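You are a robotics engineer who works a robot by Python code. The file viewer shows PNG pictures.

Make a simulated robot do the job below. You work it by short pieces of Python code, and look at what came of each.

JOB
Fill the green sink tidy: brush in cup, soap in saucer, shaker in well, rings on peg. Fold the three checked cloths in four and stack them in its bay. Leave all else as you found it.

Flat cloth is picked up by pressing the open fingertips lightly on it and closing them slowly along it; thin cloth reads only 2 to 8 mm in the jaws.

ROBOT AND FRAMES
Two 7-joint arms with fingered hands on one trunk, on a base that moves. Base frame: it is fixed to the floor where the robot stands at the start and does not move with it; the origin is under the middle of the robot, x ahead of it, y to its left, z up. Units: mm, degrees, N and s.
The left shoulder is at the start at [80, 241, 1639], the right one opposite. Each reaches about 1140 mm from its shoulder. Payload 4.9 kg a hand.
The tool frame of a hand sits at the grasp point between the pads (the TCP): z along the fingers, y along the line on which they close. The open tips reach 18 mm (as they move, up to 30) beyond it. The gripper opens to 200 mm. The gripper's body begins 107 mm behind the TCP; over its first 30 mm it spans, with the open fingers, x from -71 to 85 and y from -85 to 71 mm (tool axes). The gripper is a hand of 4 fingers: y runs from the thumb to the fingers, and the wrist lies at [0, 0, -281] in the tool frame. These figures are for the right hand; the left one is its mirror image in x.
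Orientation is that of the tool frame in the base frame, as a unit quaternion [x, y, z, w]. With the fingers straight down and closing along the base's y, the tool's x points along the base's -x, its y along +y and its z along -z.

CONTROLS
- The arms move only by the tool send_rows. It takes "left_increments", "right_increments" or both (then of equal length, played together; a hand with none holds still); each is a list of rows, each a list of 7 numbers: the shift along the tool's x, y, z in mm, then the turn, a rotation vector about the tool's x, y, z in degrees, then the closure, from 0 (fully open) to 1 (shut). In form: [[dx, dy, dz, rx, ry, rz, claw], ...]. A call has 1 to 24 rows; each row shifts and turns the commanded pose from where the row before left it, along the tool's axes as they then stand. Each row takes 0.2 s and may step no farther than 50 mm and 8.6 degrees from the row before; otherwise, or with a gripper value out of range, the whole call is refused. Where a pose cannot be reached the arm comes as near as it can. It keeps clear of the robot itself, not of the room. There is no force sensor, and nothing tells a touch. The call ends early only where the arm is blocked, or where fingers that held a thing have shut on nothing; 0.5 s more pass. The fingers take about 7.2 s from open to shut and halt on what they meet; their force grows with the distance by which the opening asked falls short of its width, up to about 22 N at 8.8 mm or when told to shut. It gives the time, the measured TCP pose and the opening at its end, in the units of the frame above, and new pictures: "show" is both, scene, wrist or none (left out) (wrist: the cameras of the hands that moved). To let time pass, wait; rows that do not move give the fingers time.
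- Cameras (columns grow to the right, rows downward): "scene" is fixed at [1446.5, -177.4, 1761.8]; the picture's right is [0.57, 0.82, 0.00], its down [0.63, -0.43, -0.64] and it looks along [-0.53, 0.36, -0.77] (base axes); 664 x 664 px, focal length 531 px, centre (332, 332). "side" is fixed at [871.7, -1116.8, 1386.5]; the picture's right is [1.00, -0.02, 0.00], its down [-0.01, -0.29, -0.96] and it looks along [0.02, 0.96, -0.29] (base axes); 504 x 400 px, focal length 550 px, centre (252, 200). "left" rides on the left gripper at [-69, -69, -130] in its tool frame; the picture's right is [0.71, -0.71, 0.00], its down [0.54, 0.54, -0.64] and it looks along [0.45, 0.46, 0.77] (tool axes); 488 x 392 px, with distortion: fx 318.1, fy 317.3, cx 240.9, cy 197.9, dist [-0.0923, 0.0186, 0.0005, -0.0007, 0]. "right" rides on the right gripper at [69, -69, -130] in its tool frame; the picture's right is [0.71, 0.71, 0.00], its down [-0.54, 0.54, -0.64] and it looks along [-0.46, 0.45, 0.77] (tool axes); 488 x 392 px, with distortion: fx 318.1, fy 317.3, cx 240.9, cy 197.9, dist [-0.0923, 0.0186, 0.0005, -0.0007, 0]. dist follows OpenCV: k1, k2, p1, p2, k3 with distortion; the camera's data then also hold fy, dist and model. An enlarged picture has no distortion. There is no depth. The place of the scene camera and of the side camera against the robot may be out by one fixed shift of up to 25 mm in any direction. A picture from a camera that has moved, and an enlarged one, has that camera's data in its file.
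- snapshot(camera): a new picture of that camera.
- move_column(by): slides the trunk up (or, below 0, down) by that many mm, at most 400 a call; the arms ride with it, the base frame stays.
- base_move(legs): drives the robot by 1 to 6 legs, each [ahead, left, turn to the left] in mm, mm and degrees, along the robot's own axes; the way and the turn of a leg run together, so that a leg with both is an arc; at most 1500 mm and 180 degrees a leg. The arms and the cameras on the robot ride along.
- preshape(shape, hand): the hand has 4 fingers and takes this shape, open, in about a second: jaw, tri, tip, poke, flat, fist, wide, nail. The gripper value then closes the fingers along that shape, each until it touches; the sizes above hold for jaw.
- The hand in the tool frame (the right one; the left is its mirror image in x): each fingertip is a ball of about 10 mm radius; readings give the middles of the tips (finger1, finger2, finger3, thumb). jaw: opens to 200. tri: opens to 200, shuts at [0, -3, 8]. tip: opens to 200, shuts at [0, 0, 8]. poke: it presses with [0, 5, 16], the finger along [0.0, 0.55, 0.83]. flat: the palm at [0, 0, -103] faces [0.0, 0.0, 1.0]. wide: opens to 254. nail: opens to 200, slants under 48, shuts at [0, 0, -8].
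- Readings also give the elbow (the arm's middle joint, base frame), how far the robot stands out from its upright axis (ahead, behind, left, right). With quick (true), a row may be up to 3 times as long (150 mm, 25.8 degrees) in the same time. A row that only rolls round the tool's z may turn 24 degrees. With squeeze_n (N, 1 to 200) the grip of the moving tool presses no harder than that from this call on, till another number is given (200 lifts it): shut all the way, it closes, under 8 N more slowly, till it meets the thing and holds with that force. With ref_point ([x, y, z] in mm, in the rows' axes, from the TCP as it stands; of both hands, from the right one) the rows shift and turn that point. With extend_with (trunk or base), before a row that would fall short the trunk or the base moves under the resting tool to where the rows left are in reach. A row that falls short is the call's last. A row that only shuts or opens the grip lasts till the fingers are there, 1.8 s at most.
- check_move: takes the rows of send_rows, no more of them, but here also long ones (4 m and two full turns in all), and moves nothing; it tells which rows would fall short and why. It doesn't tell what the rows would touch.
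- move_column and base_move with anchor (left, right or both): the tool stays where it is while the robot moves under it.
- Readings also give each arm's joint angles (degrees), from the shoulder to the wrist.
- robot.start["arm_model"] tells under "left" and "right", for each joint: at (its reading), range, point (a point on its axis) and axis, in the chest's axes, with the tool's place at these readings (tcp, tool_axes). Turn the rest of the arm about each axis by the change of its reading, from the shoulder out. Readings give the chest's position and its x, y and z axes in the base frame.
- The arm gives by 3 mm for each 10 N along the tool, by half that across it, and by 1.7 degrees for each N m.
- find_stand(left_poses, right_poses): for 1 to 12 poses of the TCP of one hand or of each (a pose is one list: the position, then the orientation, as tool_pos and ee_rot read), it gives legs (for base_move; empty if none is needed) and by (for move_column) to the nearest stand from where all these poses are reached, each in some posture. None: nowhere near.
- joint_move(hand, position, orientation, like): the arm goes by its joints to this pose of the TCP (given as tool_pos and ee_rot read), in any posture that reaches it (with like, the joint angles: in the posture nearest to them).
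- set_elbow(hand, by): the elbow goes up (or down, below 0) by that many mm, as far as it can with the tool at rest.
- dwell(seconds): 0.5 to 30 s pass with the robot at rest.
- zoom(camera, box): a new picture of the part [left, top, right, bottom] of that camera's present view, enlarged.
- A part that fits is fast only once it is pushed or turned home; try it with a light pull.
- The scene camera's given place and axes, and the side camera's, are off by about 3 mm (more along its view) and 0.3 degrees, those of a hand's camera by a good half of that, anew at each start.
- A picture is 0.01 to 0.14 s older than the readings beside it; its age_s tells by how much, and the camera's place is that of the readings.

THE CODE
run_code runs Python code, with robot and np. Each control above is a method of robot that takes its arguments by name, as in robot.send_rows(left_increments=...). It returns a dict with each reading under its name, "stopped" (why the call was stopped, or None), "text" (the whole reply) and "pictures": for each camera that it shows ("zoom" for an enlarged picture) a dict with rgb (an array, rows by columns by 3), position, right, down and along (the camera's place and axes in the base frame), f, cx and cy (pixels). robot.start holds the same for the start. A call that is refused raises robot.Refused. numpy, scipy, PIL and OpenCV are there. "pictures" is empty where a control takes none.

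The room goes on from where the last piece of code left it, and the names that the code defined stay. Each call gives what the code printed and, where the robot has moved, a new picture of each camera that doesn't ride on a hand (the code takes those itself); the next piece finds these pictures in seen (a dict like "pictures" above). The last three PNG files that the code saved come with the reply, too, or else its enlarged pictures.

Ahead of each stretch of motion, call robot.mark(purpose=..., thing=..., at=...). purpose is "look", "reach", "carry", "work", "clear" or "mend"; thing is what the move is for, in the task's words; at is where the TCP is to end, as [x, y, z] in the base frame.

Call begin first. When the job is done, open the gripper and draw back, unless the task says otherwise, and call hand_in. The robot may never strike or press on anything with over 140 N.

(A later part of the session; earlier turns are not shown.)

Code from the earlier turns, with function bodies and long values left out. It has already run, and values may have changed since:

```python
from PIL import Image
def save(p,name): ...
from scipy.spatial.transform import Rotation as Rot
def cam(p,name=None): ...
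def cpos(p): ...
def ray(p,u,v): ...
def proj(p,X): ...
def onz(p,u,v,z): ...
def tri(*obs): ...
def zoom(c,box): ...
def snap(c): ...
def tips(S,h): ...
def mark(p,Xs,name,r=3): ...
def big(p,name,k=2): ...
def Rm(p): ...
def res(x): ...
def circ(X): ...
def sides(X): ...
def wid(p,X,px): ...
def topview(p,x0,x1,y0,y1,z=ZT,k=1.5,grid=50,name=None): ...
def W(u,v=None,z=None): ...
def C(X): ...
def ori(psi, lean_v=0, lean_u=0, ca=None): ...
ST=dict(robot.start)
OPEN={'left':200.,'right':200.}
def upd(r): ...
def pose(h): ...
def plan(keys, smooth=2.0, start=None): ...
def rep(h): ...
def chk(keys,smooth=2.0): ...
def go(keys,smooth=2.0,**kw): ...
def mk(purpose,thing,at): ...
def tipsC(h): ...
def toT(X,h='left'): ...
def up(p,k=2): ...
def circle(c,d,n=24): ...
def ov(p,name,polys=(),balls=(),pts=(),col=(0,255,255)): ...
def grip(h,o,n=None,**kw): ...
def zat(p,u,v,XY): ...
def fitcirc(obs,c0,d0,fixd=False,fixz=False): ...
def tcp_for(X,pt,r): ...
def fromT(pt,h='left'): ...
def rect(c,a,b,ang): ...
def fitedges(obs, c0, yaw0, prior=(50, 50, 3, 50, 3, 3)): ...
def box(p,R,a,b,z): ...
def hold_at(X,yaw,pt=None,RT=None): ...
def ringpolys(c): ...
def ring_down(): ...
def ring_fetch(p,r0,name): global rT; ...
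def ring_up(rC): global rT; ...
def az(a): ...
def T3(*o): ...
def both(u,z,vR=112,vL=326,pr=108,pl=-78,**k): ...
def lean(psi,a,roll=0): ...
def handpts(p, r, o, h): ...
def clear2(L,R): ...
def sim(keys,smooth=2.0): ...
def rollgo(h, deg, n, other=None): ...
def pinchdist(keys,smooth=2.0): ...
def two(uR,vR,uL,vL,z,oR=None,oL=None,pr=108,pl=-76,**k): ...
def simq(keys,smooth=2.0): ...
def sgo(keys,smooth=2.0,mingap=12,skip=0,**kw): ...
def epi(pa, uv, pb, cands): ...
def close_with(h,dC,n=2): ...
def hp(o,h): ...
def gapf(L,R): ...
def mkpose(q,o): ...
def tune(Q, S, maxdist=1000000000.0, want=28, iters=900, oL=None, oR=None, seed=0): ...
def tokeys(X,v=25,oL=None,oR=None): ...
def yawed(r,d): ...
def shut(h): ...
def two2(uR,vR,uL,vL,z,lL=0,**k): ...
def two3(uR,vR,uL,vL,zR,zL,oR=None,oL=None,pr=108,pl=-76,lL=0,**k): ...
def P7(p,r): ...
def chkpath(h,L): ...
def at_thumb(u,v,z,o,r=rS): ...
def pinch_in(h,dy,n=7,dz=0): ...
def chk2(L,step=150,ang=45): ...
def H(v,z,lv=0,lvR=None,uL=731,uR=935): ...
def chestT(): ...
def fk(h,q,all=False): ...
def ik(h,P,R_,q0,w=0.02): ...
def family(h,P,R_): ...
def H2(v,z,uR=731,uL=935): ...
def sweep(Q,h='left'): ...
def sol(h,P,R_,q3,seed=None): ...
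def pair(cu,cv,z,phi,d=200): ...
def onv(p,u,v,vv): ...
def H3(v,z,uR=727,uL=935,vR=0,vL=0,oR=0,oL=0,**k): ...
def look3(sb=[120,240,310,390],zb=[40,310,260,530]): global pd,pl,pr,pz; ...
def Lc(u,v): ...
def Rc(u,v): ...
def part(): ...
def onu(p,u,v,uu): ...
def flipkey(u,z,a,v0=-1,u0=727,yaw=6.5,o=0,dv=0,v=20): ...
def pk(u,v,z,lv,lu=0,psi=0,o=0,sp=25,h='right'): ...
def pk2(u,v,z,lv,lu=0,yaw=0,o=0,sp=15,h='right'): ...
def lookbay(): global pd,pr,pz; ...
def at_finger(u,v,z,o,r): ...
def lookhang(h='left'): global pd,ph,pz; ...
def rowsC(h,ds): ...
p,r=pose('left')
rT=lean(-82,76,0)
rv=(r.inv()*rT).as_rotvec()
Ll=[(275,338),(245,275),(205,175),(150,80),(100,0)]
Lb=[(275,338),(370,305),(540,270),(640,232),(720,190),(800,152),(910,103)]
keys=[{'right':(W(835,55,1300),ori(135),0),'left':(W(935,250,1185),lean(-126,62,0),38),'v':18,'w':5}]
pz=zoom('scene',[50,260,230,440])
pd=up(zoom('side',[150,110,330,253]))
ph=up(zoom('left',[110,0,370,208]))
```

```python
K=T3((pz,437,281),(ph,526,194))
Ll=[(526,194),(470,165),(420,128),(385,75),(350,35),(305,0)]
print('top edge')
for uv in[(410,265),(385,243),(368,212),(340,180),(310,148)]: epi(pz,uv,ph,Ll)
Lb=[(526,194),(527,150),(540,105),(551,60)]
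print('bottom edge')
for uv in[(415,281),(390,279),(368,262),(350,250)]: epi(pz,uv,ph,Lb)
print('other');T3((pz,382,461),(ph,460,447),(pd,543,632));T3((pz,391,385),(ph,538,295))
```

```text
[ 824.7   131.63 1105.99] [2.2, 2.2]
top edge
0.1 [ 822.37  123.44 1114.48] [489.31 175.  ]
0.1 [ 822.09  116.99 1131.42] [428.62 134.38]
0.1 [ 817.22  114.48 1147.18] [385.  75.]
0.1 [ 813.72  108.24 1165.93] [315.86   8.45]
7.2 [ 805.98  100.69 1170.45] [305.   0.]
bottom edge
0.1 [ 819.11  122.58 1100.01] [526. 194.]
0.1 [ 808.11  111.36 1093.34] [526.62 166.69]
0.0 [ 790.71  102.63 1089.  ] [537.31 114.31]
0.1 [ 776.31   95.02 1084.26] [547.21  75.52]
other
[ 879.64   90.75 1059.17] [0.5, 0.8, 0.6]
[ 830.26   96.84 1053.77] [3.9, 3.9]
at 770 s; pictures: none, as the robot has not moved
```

```python
r=lean(-126,64,10);g=W(811,111,1114);P=g-r.apply([0,3,10])
keys=[{'left':(P-r.apply([0,0,60]),r,30)},{'left':(P,r,30),'v':20}]
chk(keys)
mk('reach','blue cloth corner',P);sgo(keys)
ph=up(zoom('left',[100,40,400,280]));pz=zoom('scene',[100,280,210,390]);save(ph,'a.png');save(pz,'b.png')
```

```text
rows 8
every row is in reach
left fingertips at the last pose, as now bent (base frame): [[761.0, -107.0, 1252.0], [828.0, -123.0, 1119.0], [892.0, -68.0, 994.0], [795.0, -76.0, 1109.0]]
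gap [73, 62, 55, 28, 20, 27, 36, 39] lowest [ 983. 1282.]
rows 8 t 772.3
left tcp [ 814.24  119.41 1117.4 ] zaxis [-31.7 -46.9] psi -130.3 w 29.6 elbow [ 660.17  611.71 1194.  ] q [28.3, 64.9, -77.1, 84.1, 125.5, -82.3, 3.4]
at 773 s; pictures: scene, side, a.png, b.png
```

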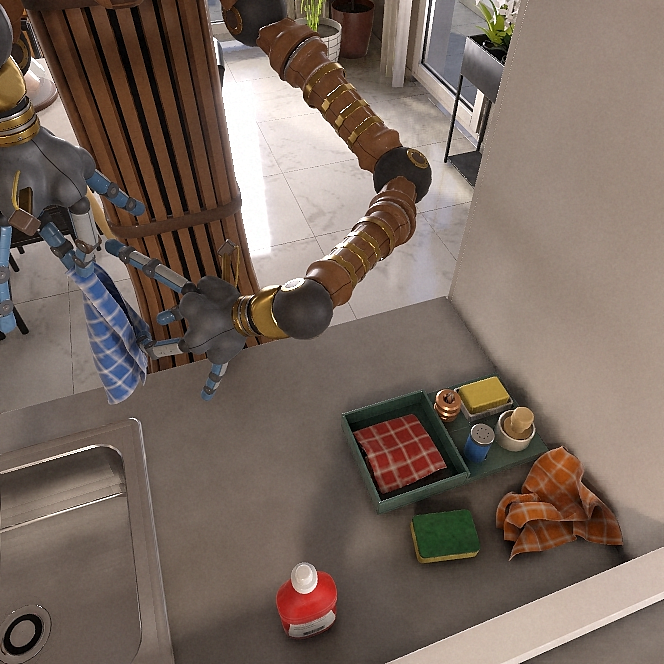

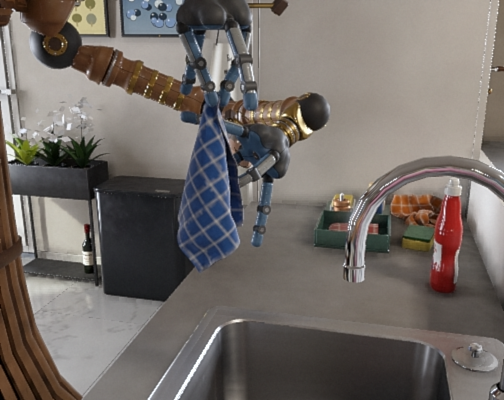

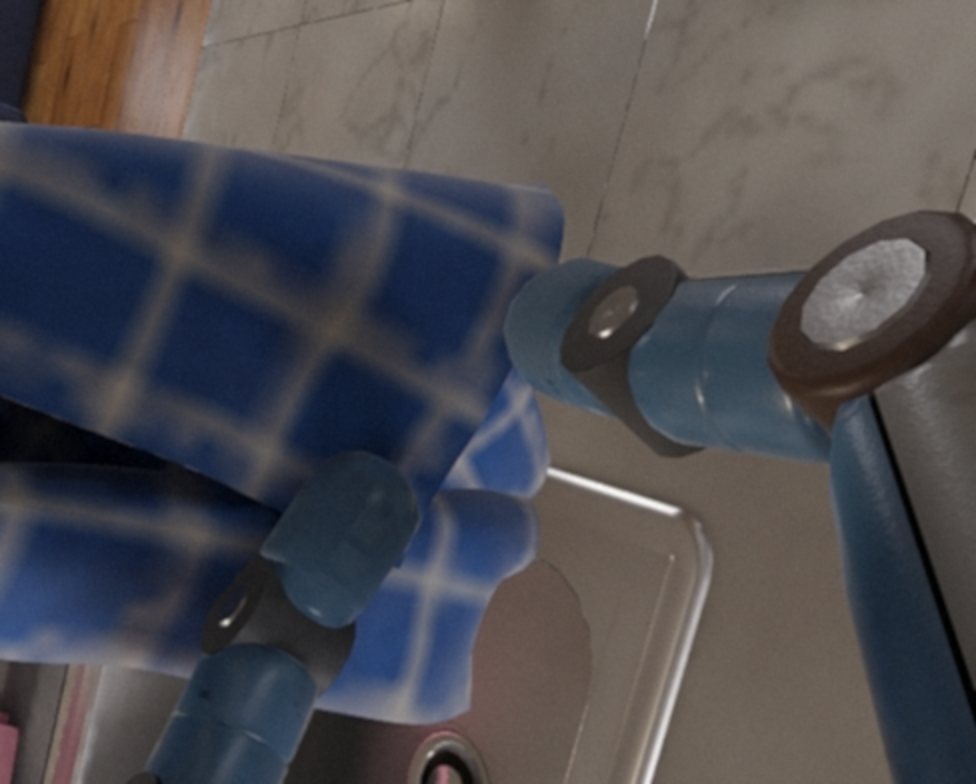

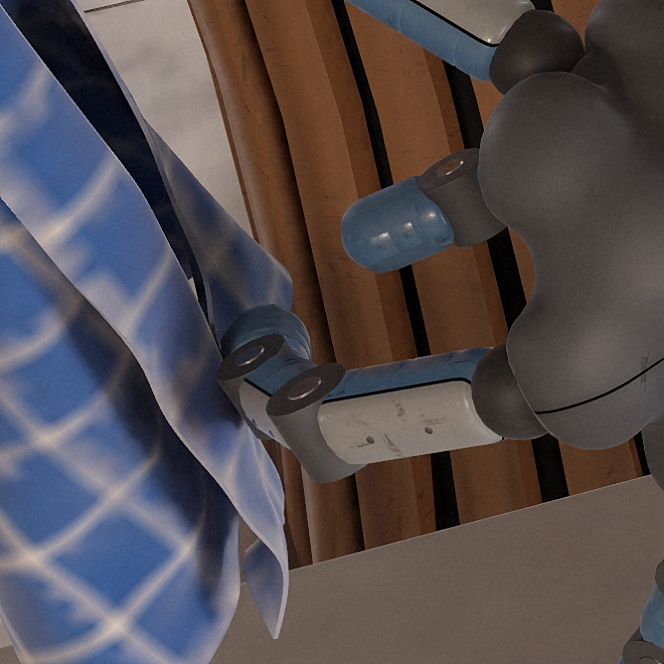

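```python
p,r=pose('left')
keys=[{'left':(p+r.apply([0,0,-58]),r,40),'v':16}]
mk('mend','blue cloth corner',keys[-1]['left'][0]);sgo(keys)
upd(robot.dwell(seconds=2.5))
ph=up(zoom('left',[100,40,400,280]));pz=zoom('scene',[100,280,210,390]);save(ph,'a.png');save(pz,'b.png')
```

```text
gap [37, 30, 23, 20, 21, 22] lowest [ 985. 1282.]
rows 6 t 774.4
left tcp [ 844.5   161.79 1143.4 ] zaxis [-31.7 -46.9] psi -130.3 w 41.3 elbow [ 663.64  621.96 1211.  ] q [29.2, 67.0, -74.1, 79.7, 127.4, -87.9, 1.8]
at 777 s; pictures: scene, side, a.png, b.png
```

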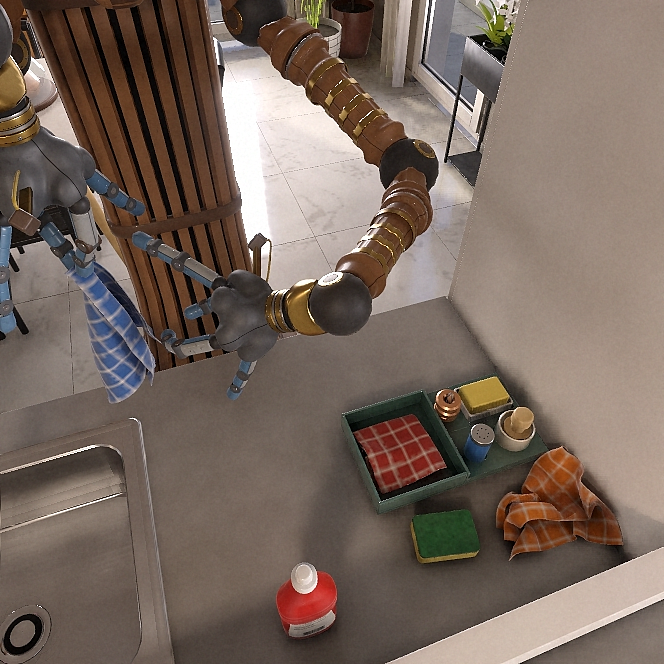

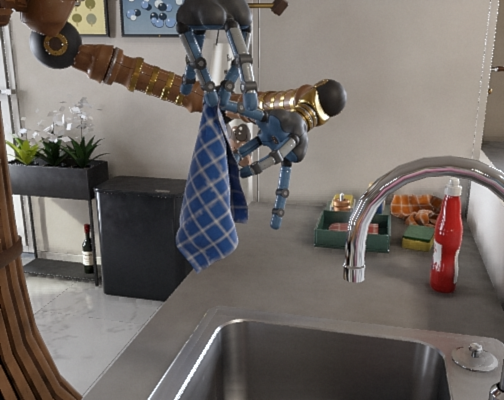

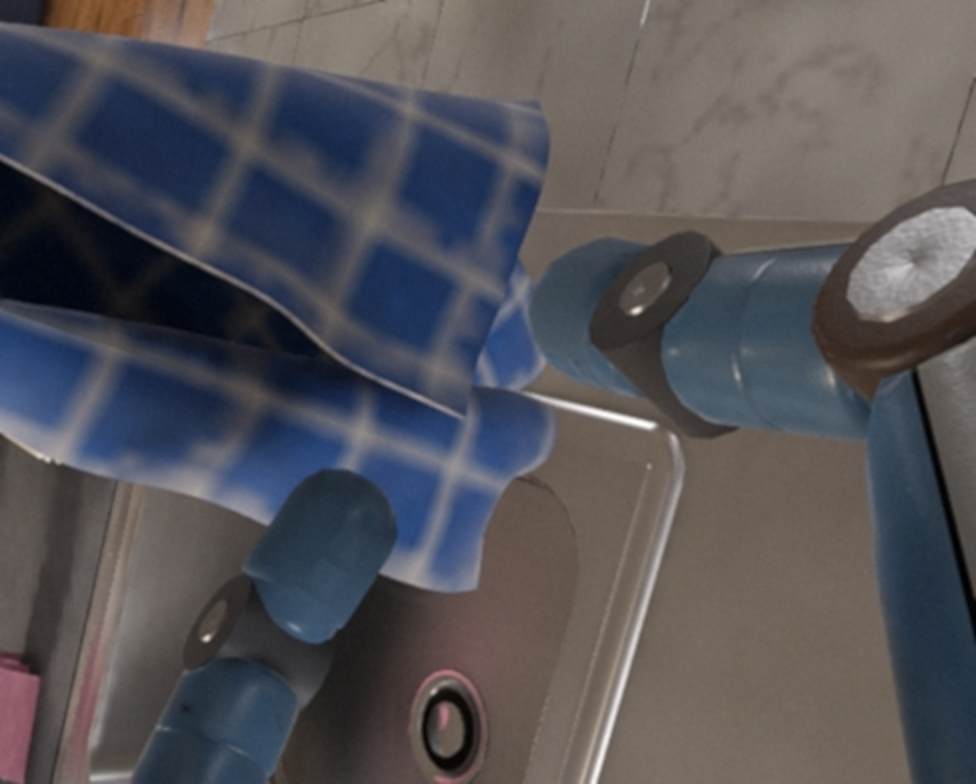

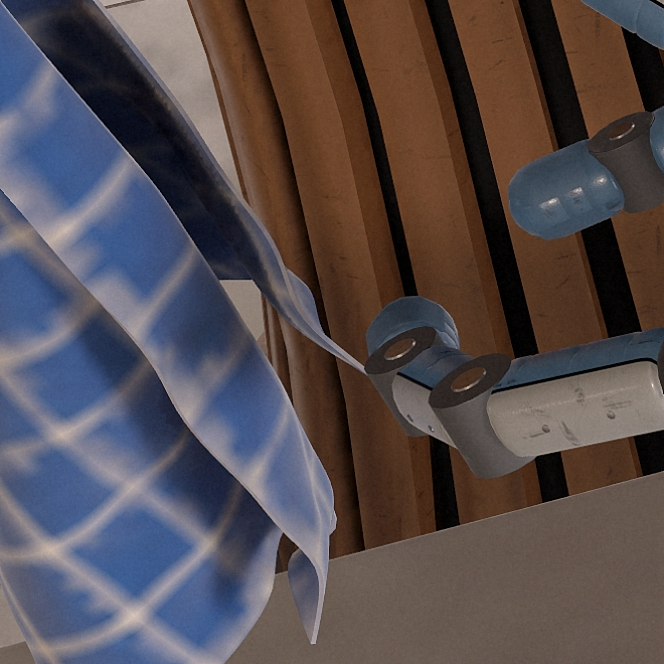

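```python
p,r=pose('left')
Ls=[(190,130),(225,180),(265,235),(290,275),(310,315),(335,347),(365,372),(400,400)]
for uv in[(463,417),(400,388),(335,355),(270,300),(190,260),(100,210)]:
    X=epi(ph,uv,pz,Ls);print('   tool',np.round(r.inv().apply(W(X)-p)))
Lb=[(400,400),(365,372),(330,352),(290,322),(262,285),(250,280),(220,280)]
for uv in[(475,360),(500,290),(535,205)]:
    X=epi(ph,uv,pz,Lb);print('   b tool',np.round(r.inv().apply(W(X)-p)))
print('inner bulge')
Lq=[(50,55),(130,160),(190,240),(260,350),(300,430),(333,510)]
for uv in[(60,305),(200,335),(330,362),(480,387)]:
    X=epi(ph,uv,pz,Lq);print('   tool',np.round(r.inv().apply(W(X)-p)))
```

```text
0.0 [ 837.76  119.85 1107.36] [369.83 375.86]
   tool [18. 16. 50.]
0.0 [ 835.06  113.46 1121.13] [330.69 341.48]
   tool [ 4. 21. 50.]
0.0 [ 831.84  110.24 1136.83] [301.03 297.07]
   tool [-12.  23.  47.]
0.1 [ 824.67  106.97 1152.36] [268.45 240.52]
   tool [-30.  22.  47.]
0.1 [ 821.75  103.34 1168.28] [236.03 195.17]
   tool [-46.  25.  44.]
0.0 [ 817.62   99.24 1185.01] [198.45 142.07]
   tool [-63.  27.  42.]
0.0 [ 824.9   112.99 1102.26] [342.07 358.9 ]
   b tool [16. 10. 64.]
0.1 [ 807.37  105.26 1093.47] [313.45 339.59]
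   b tool [15.  1. 83.]
0.0 [ 783.87   96.68 1082.02] [282.28 311.79]
   b tool [ 14. -13. 106.]
inner bulge
0.0 [ 835.96   88.94 1185.06] [163.1  204.14]
   tool [-59.  47.  40.]
0.1 [ 834.97   92.49 1157.88] [209.31 270.34]
   tool [-34.  40.  49.]
0.1 [ 833.59   95.37 1127.98] [252.76 338.62]
   tool [-7. 32. 61.]
0.0 [ 830.17   96.68 1084.47] [300. 430.]
   tool [30. 22. 81.]
at 777 s; pictures: none, as the robot has not moved
```

```python
p,r=pose('left')
keys=[{'left':(p+r.apply([0,14,20]),r,28),'v':10},{'left':(p+r.apply([0,13,45]),r,28),'v':10},{'left':(p+r.apply([0,4,52]),r,26),'v':6},{'left':(p+r.apply([0,-1,58]),r,24),'v':6}]
mk('reach','blue cloth corner',keys[-1]['left'][0]);sgo(keys,smooth=1.0)
upd(robot.dwell(seconds=0.5))
ph=up(zoom('left',[100,40,400,280]));pz=zoom('scene',[100,280,210,390]);save(ph,'a.png');save(pz,'b.png')
```

```text
gap [22, 25, 29, 32, 34, 38, 37, 37, 38, 38] lowest [ 983. 1282.]
rows 10 t 779.9
left tcp [ 813.28  120.29 1117.7 ] zaxis [-31.5 -47. ] psi -130.2 w 23.4 elbow [ 659.66  613.64 1193.  ] q [28.5, 64.8, -77.0, 84.4, 125.4, -82.3, 3.6]
at 781 s; pictures: scene, side, a.png, b.png
```

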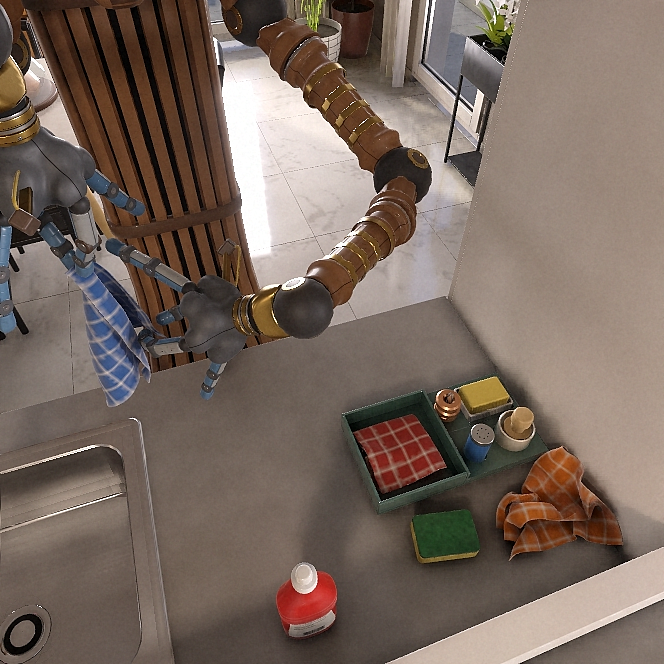

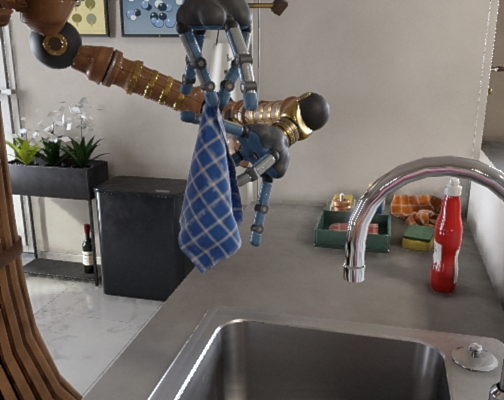

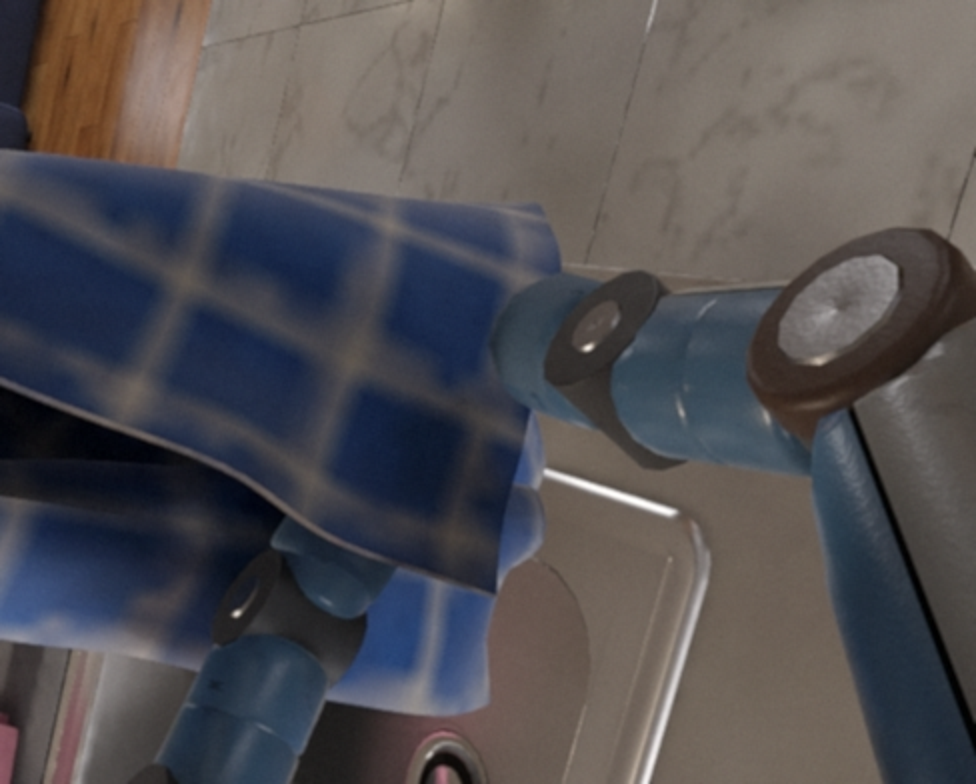

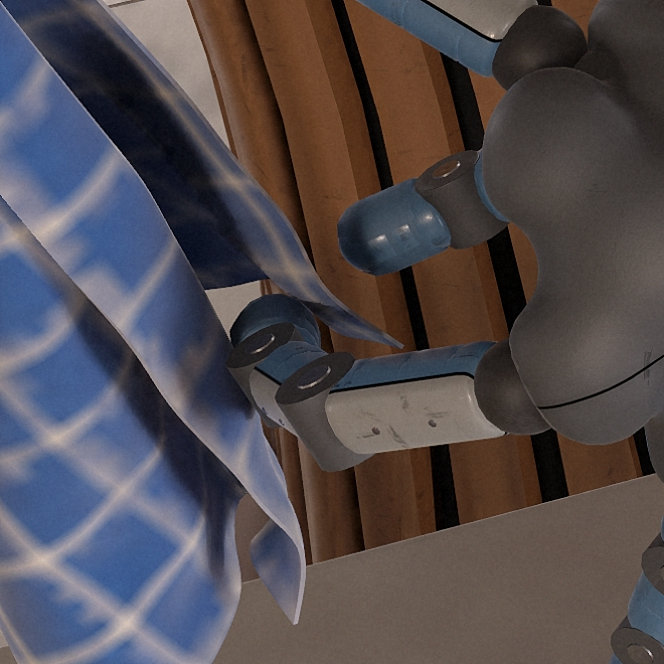

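```python
p,r=pose('left')
X,e=tri((ph,496,594),(pz,404,348));t=r.inv().apply(X-p);print(np.round(t),e)
d=np.clip([t[0]-18,4,t[2]+19-11],-9,9);print(d)
mk('reach','blue cloth corner',p+r.apply(d))
rows=[[*map(float,d/2),0,0,0,1-22/200]]*2+[[0,0,0,0,0,0,1.0]]
upd(robot.send_rows(left_increments=rows));OPEN['left']=0
if abs(ST['left_fingertips'][0][0])>140: upd(robot.dwell(seconds=0.6))
print(ST['left_fingertips']);rep('left')
ph=up(zoom('left',[100,40,400,280]));pz=zoom('scene',[100,280,210,390]);save(ph,'a.png');save(pz,'b.png')
pL=pose('left');pR=pose('right')
print(np.linalg.norm(pL[0]+pL[1].apply([0,0,11])-pR[0]-pR[1].apply([0,0,11])))
Q=[[845,150,1130,-115,52,6, 835,40,1270,128,0,0],
   [875,165,1170,-96,26,2, 838,0,1232,112,0,0],
   [895,140,1200,-92,4,0, 835,-50,1204,92,0,0]]
S=[[10,10,10,8,6,6, 10,10,10,6,4,0]]*2+[[8,6,3,5,3,0, 8,6,3,5,0,0]]
X=tune(Q,S,maxdist=200,want=28,iters=700)
keys=tokeys(X,v=28,oL=0,oR=0)+[pair(850,15,1198,40),pair(838,-20,1195,65),pair(833,-45,1188,90,206)]
pinchdist(keys);chk(keys);sim(keys)
```

```text
[ 17.   7. -13.] [0.5, 0.5]
[-0.67  4.   -4.92]
[[-133.2, 0.1, -2.6], [0.3, 6.1, 11.9], [132.1, 0.4, -1.1], [0.1, -11.2, 11.2]]
left tcp [ 818.98  121.41 1120.7 ] zaxis [-31.7 -46.9] psi -130.3 w 0.0 elbow [ 661.4  611.  1196. ] q [28.0, 65.1, -76.5, 83.3, 125.6, -83.0, 3.3]
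184.20213875478538
[  0.   30.6 198.5]
[[ 845  150 1130 -115   52    6  835   40 1270  128    0    0]
 [ 875  165 1170  -96   26    2  838    0 1232  112    0    0]
 [ 895  140 1200  -92    4    0  835  -50 1204   92    0    0]]
dist [182, 175, 170, 167, 165, 166, 171, 176, 183, 192, 196, 195, 197, 197, 195, 196, 197, 198, 200, 204, 206]
rows 21
every row is in reach
left fingertips at the last pose, as now bent (base frame): [[777.0, -284.0, 1182.0], [892.0, -292.0, 1176.0], [1007.0, -288.0, 1182.0], [892.0, -275.0, 1177.0]]
right fingertips at the last pose, as now bent (base frame): [[578.0, -238.0, 1181.0], [694.0, -227.0, 1176.0], [817.0, -225.0, 1184.0], [694.0, -242.0, 1176.0]]
gap [62, 56, 49, 44, 35, 30, 31, 33, 38, 37, 35, 33, 32, 31, 30, 31, 31, 31, 32, 33, 33] lowest [1006. 1170.]
at 786 s; pictures: scene, side, a.png, b.png
```

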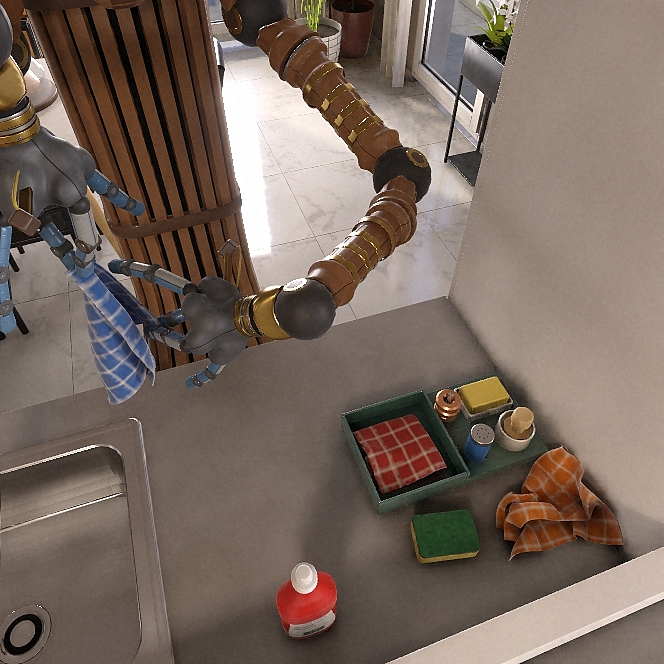

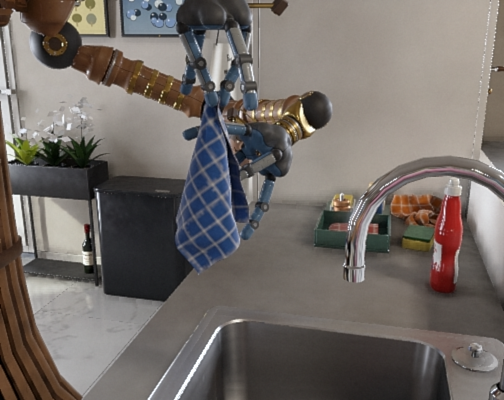

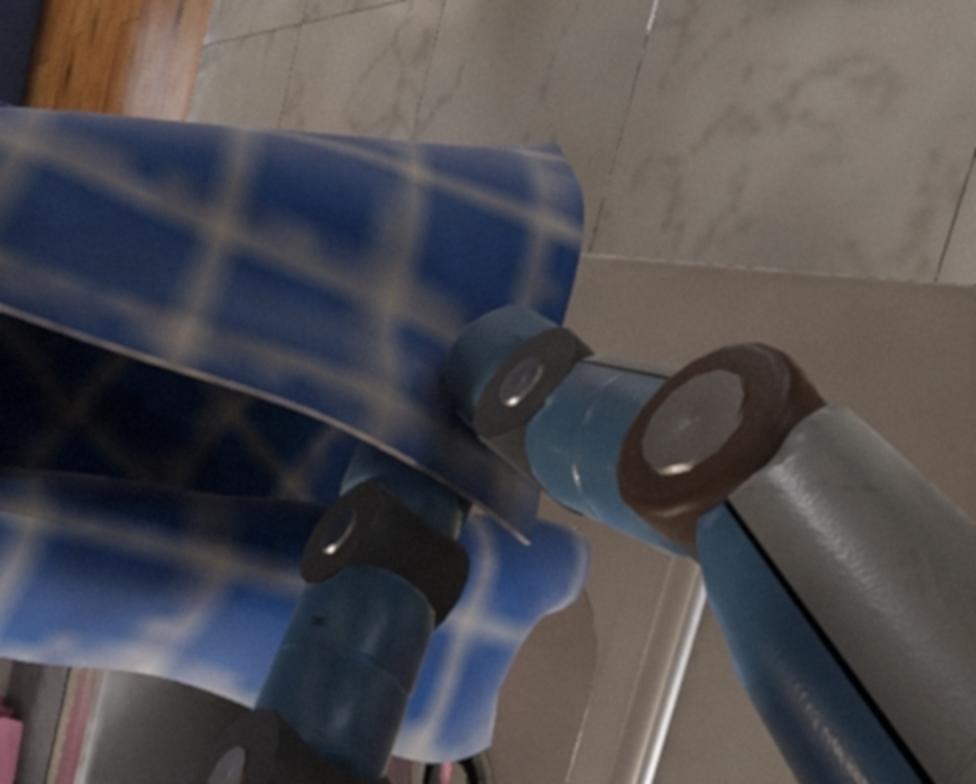

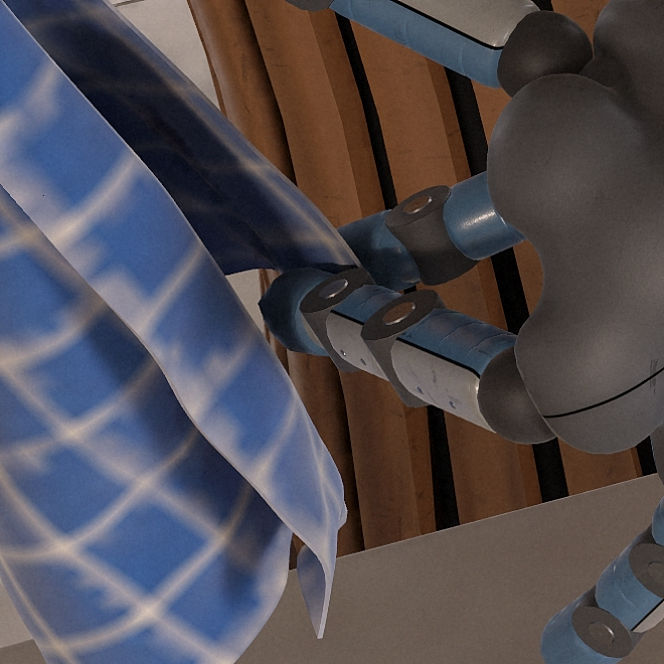

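```python
keys[-1]=pair(838,-45,1188,90,205)
mk('work','blue cloth',keys[-1]['right'][0]);sgo(keys)
upd(robot.dwell(seconds=0.6))
pd=up(zoom('side',[100,160,290,340]));pz=zoom('scene',[0,340,160,500]);pl=snap('left');pr=snap('right')
save(pd,'a.png');save(pz,'b.png')
im=np.hstack([pl['rgb'],pr['rgb']]); Image.fromarray(im).resize((1464,588)).save('c.png')
```

```text
gap [62, 56, 49, 44, 35, 30, 31, 33, 38, 37, 35, 33, 32, 31, 30, 31, 31, 31, 32, 33, 33] lowest [1006. 1170.]
rows 21 t 790.6
left tcp [ 940.92  -45.42 1187.1 ] zaxis [0.1 0.3] psi -165.9 w 0.0 elbow [ 709.95  306.18 1439.  ] q [-14.3, 98.4, -92.4, 50.1, 97.9, -93.4, -13.4]
right tcp [ 735.11  -45.07 1187.6 ] zaxis [0.1 0.4] psi 17.9 w 0.0 elbow [ 533.91 -404.6  1502.  ] q [64.9, 105.9, -84.3, 130.2, 105.6, -84.0, -40.8]
at 792 s; pictures: scene, side, a.png, b.png, c.png
```

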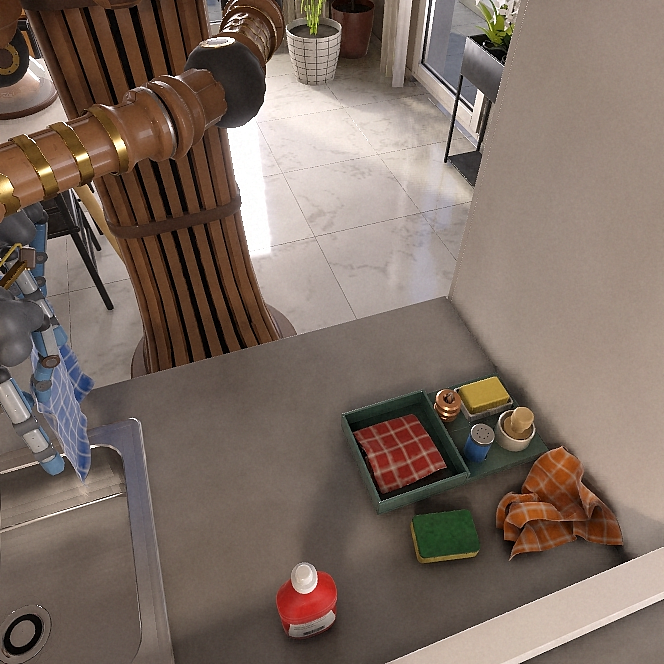

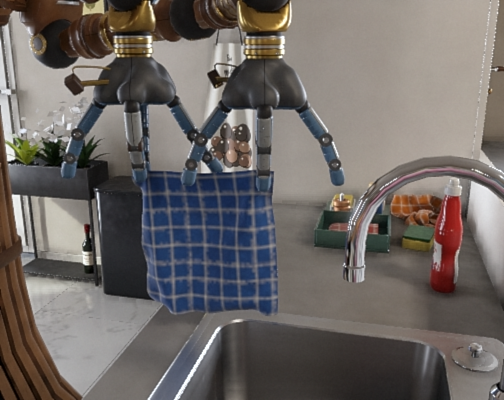

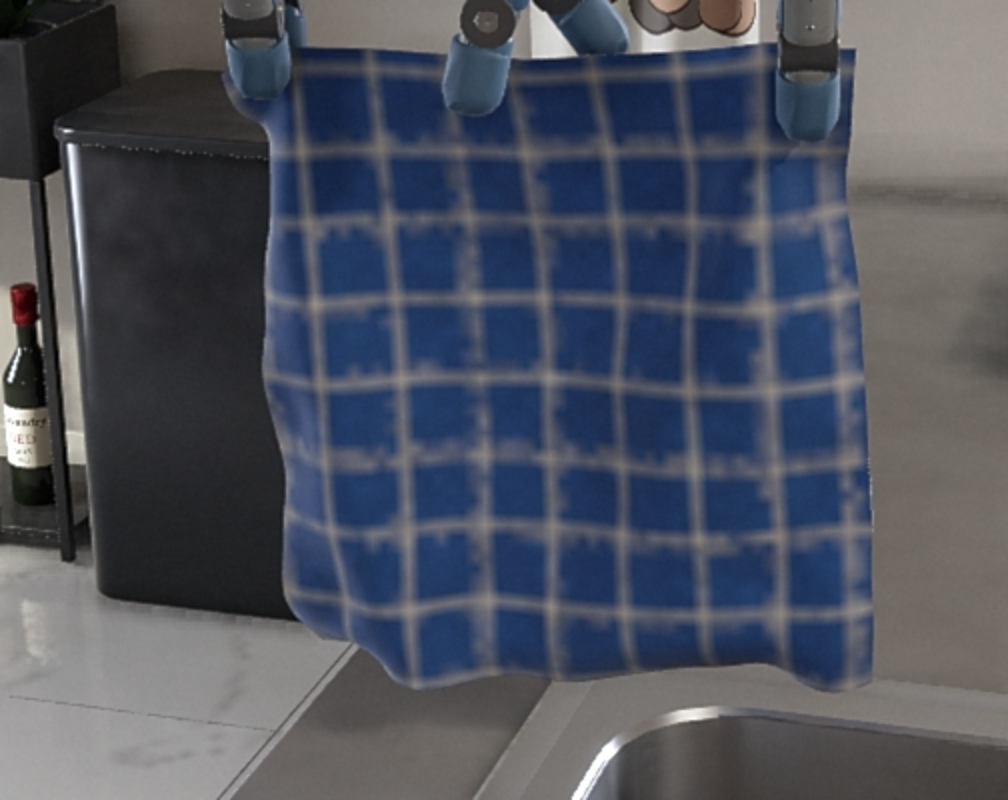

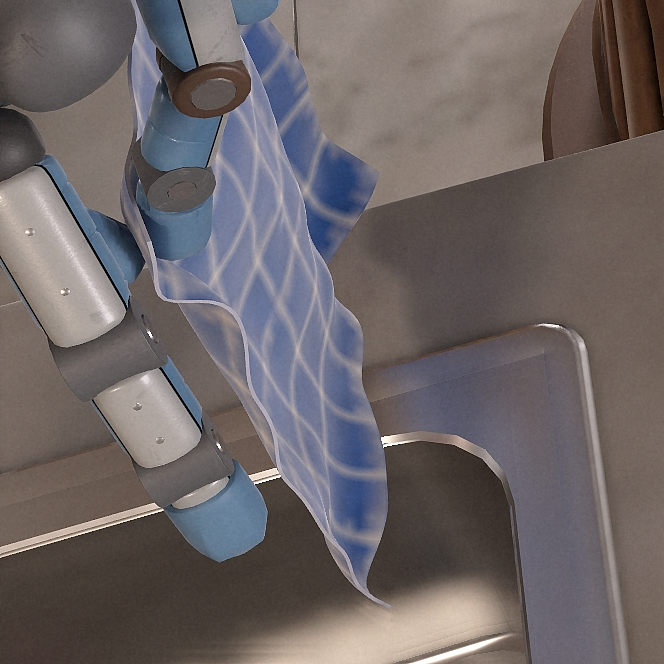

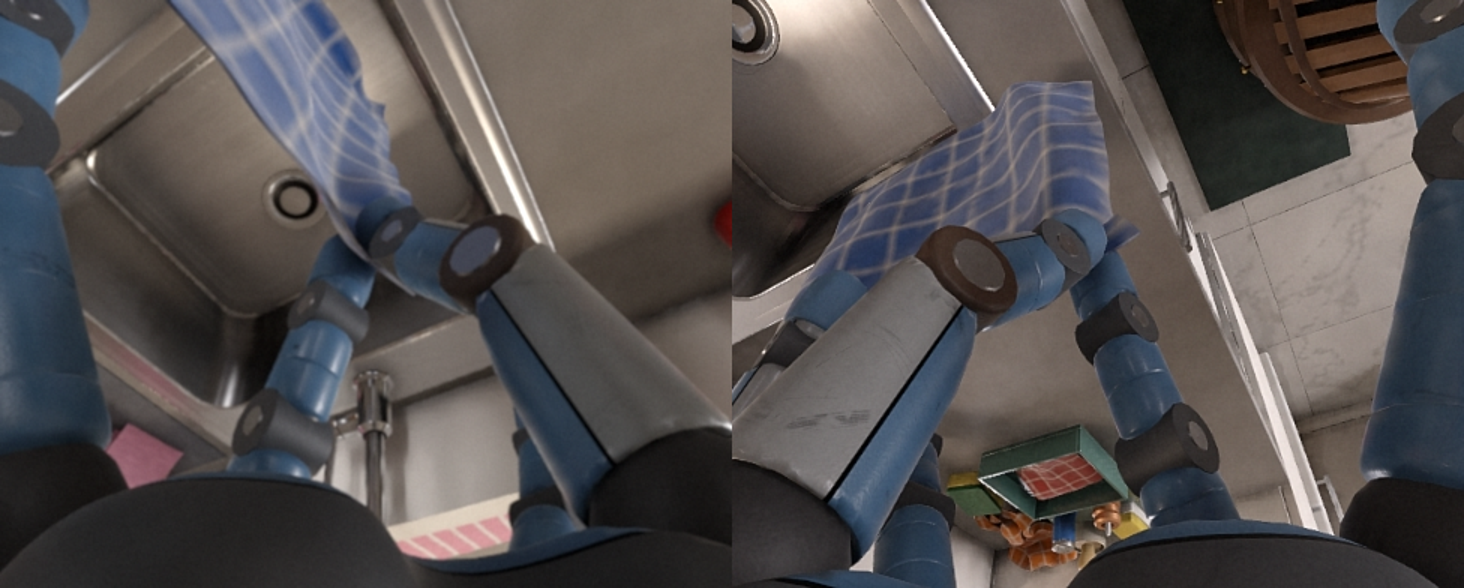

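```python
print('near bottom');T3((pz,378,175),Rc(1092,82))
print('far bottom');T3((pz,390,607),(pd,871,683))
Ld=[(285,590),(300,620),(350,642),(410,688),(480,675),(560,680),(680,668),(760,662),(830,690),(871,683)]
for uv in[(1060,84),(1030,81),(1008,92),(990,118),(955,133),(900,165),(860,195)]: epi(pr,Rc(*uv)[1:],pd,Ld)
for uv in[(224,75),(300,47),(500,58),(760,45),(855,48)]: print(uv,np.round(onv(pd,*uv,-45)))
print(ST['right_fingertips'])
```

```text
near bottom
[740.1  -39.33 937.27] [0.5, 0.5]
far bottom
[966.41 -41.91 952.67] [0.8, 0.8]
0.1 [760.56 -50.96 947.53] [346.55 640.48]
0.0 [779.77 -62.76 945.21] [381.03 665.79]
0.0 [800.27 -62.6  940.15] [431.72 683.97]
0.0 [823.83 -52.25 941.21] [499.31 676.21]
0.3 [853.47 -56.6  946.38] [568.28 679.17]
0.0 [904.16 -58.66 959.2 ] [696.55 666.76]
0.1 [956.95 -52.83 954.24] [838.48 688.55]
(224, 75) [ 720.  -45. 1171.]
(300, 47) [ 751.  -45. 1183.]
(500, 58) [ 828.  -45. 1184.]
(760, 45) [ 924.  -45. 1195.]
(855, 48) [ 957.  -45. 1196.]
[[114.5, 0.5, 6.2], [-5.1, 5.2, 11.4], [-123.1, 0.2, 2.9], [0.2, -8.0, 9.0]]
at 792 s; pictures: none, as the robot has not moved
```

```python
def H4(v,z,uR,uL,dv=0,dz=0,oR=0,oL=0,sp=25): return {'left':(W(uL,v-dv,z-dz),ori(-166),oL),'right':(W(uR,v+dv,z+dz),ori(18),oR),'v':sp}
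keys=[H4(-42,1160,735,939,0,6),H4(25,1118,735,939,3,5),H4(108,1054,735,939,4,4),H4(176,1006,735,939,5,3,sp=20)]
chk(keys);pinchdist(keys)
mk('work','blue cloth',keys[-1]['right'][0]);sgo(keys)
look3([100,220,310,387])
```

```text
rows 16
every row is in reach
left fingertips at the last pose, as now bent (base frame): [[835.0, -76.0, 997.0], [950.0, -85.0, 991.0], [1065.0, -81.0, 997.0], [951.0, -67.0, 992.0]]
right fingertips at the last pose, as now bent (base frame): [[642.0, -22.0, 1002.0], [761.0, -11.0, 996.0], [881.0, -10.0, 1003.0], [757.0, -24.0, 997.0]]
dist [205, 205, 204, 204, 204, 204, 204, 204, 204, 204, 204, 204, 204, 204, 204, 204]
gap [33, 34, 35, 36, 38, 39, 39, 40, 40, 40, 40, 40, 40, 40, 40, 40] lowest [985. 991.]
rows 16 t 798.3
left tcp [ 937.96  170.78 1003.1 ] zaxis [-0.2 -0.3] psi -166.3 w 0.0 elbow [ 727.59  526.25 1361.  ] q [14.2, 89.2, -100.7, 81.3, 90.9, -78.9, -11.2]
right tcp [ 735.06  179.98 1008.  ] zaxis [ 0.1 -0.3] psi 18.1 w 0.0 elbow [ 715.34 -216.22 1395.  ] q [30.1, 93.8, -104.5, 121.8, 85.4, -76.2, -14.4]
at 800 s; pictures: scene, side, a.png, b.png, c.png
```

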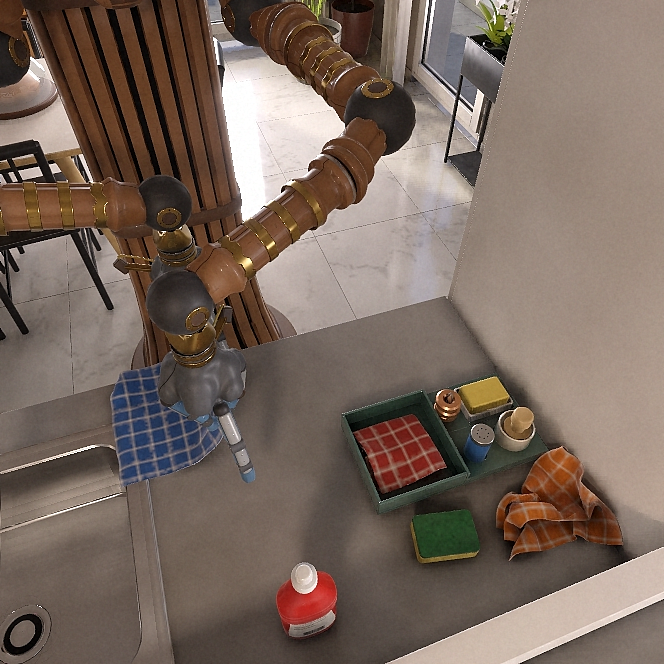

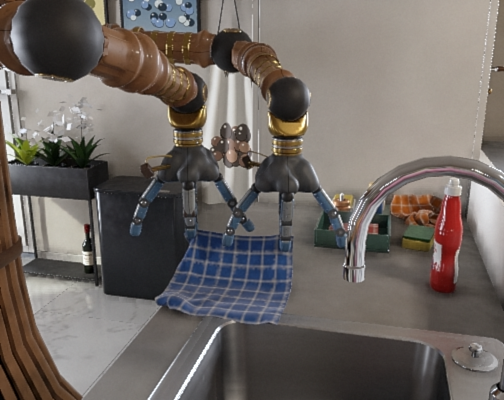

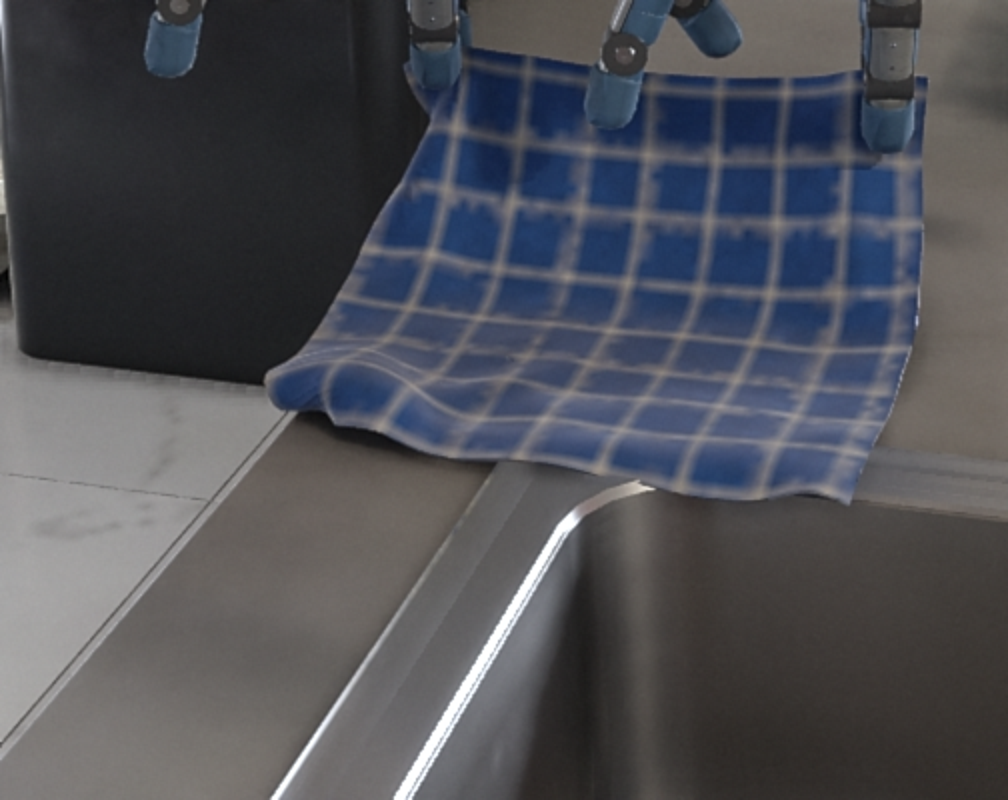

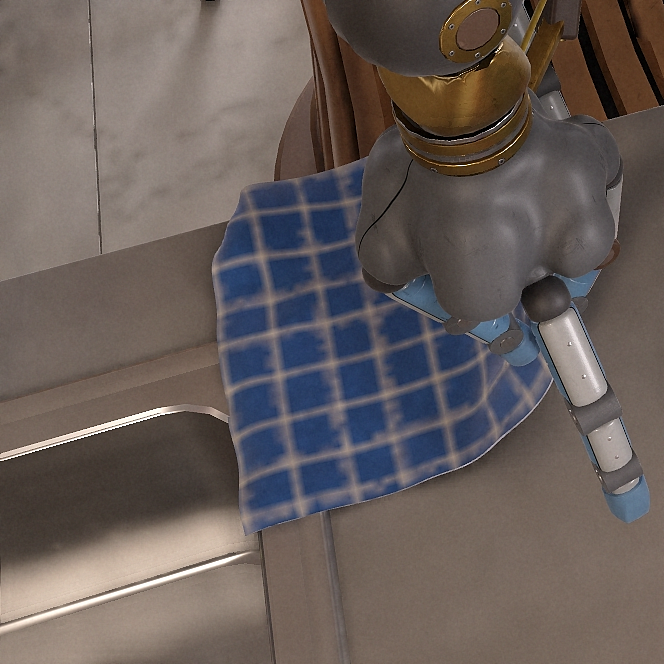

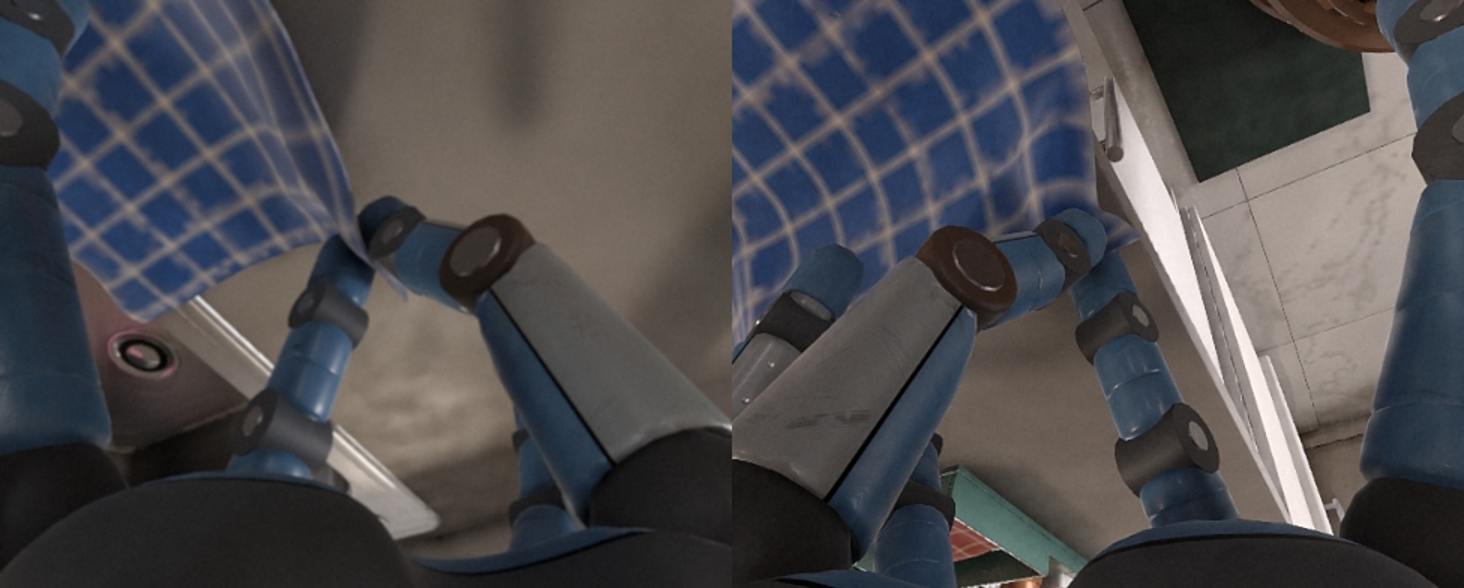

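```python
import inspect
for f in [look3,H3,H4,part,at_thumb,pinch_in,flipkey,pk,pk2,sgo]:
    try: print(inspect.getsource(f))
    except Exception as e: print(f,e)
rep()
```

```text
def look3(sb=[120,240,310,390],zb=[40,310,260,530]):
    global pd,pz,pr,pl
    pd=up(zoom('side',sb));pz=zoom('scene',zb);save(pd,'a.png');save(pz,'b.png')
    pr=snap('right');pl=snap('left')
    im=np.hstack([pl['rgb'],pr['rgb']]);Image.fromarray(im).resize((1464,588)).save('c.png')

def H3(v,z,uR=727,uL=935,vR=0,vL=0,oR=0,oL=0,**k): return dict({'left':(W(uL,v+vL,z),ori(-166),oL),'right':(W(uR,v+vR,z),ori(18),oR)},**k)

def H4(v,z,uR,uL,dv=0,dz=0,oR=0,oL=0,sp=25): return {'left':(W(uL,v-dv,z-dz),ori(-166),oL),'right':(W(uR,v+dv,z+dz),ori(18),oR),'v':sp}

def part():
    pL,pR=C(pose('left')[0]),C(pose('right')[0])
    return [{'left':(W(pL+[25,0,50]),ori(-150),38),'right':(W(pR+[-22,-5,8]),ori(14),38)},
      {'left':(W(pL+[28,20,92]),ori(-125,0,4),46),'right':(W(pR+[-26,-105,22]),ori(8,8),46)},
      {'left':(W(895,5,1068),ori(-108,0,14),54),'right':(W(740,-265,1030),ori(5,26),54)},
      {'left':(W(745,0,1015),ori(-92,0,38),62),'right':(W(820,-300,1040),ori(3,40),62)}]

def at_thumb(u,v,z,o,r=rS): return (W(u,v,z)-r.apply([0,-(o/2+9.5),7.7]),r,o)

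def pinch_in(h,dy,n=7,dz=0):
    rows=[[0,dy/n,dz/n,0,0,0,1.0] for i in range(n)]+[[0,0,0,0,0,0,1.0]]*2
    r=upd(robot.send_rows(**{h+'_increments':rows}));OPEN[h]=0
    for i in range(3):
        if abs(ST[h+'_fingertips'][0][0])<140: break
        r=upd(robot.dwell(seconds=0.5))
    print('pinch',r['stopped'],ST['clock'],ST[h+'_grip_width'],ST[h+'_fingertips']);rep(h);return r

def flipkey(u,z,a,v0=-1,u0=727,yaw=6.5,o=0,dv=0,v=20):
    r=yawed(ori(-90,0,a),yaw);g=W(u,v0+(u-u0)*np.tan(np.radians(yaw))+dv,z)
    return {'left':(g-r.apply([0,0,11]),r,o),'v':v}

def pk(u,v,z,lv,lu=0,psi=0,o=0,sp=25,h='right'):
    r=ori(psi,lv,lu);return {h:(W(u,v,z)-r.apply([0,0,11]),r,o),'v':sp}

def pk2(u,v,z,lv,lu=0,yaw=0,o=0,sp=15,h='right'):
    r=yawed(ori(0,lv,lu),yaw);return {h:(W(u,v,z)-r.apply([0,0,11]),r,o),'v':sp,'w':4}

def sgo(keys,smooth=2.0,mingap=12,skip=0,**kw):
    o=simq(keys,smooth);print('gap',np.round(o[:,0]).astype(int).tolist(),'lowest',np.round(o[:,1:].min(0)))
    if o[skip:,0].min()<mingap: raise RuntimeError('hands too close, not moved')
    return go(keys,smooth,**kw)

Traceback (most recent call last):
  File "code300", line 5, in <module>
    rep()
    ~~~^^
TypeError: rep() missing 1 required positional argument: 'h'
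at 800 s; pictures: none, as the robot has not moved
```

```python
rep('left');rep('right')
look3([100,230,330,400],[30,300,280,550])
```

```text
left tcp [ 937.96  170.78 1003.1 ] zaxis [-0.2 -0.3] psi -166.3 w 0.0 elbow [ 727.59  526.25 1361.  ] q [14.2, 89.2, -100.7, 81.3, 90.9, -78.9, -11.2]
right tcp [ 735.06  179.98 1008.  ] zaxis [ 0.1 -0.3] psi 18.1 w 0.0 elbow [ 715.34 -216.22 1395.  ] q [30.1, 93.8, -104.5, 121.8, 85.4, -76.2, -14.4]
at 803 s; pictures: a.png, b.png, c.png
```

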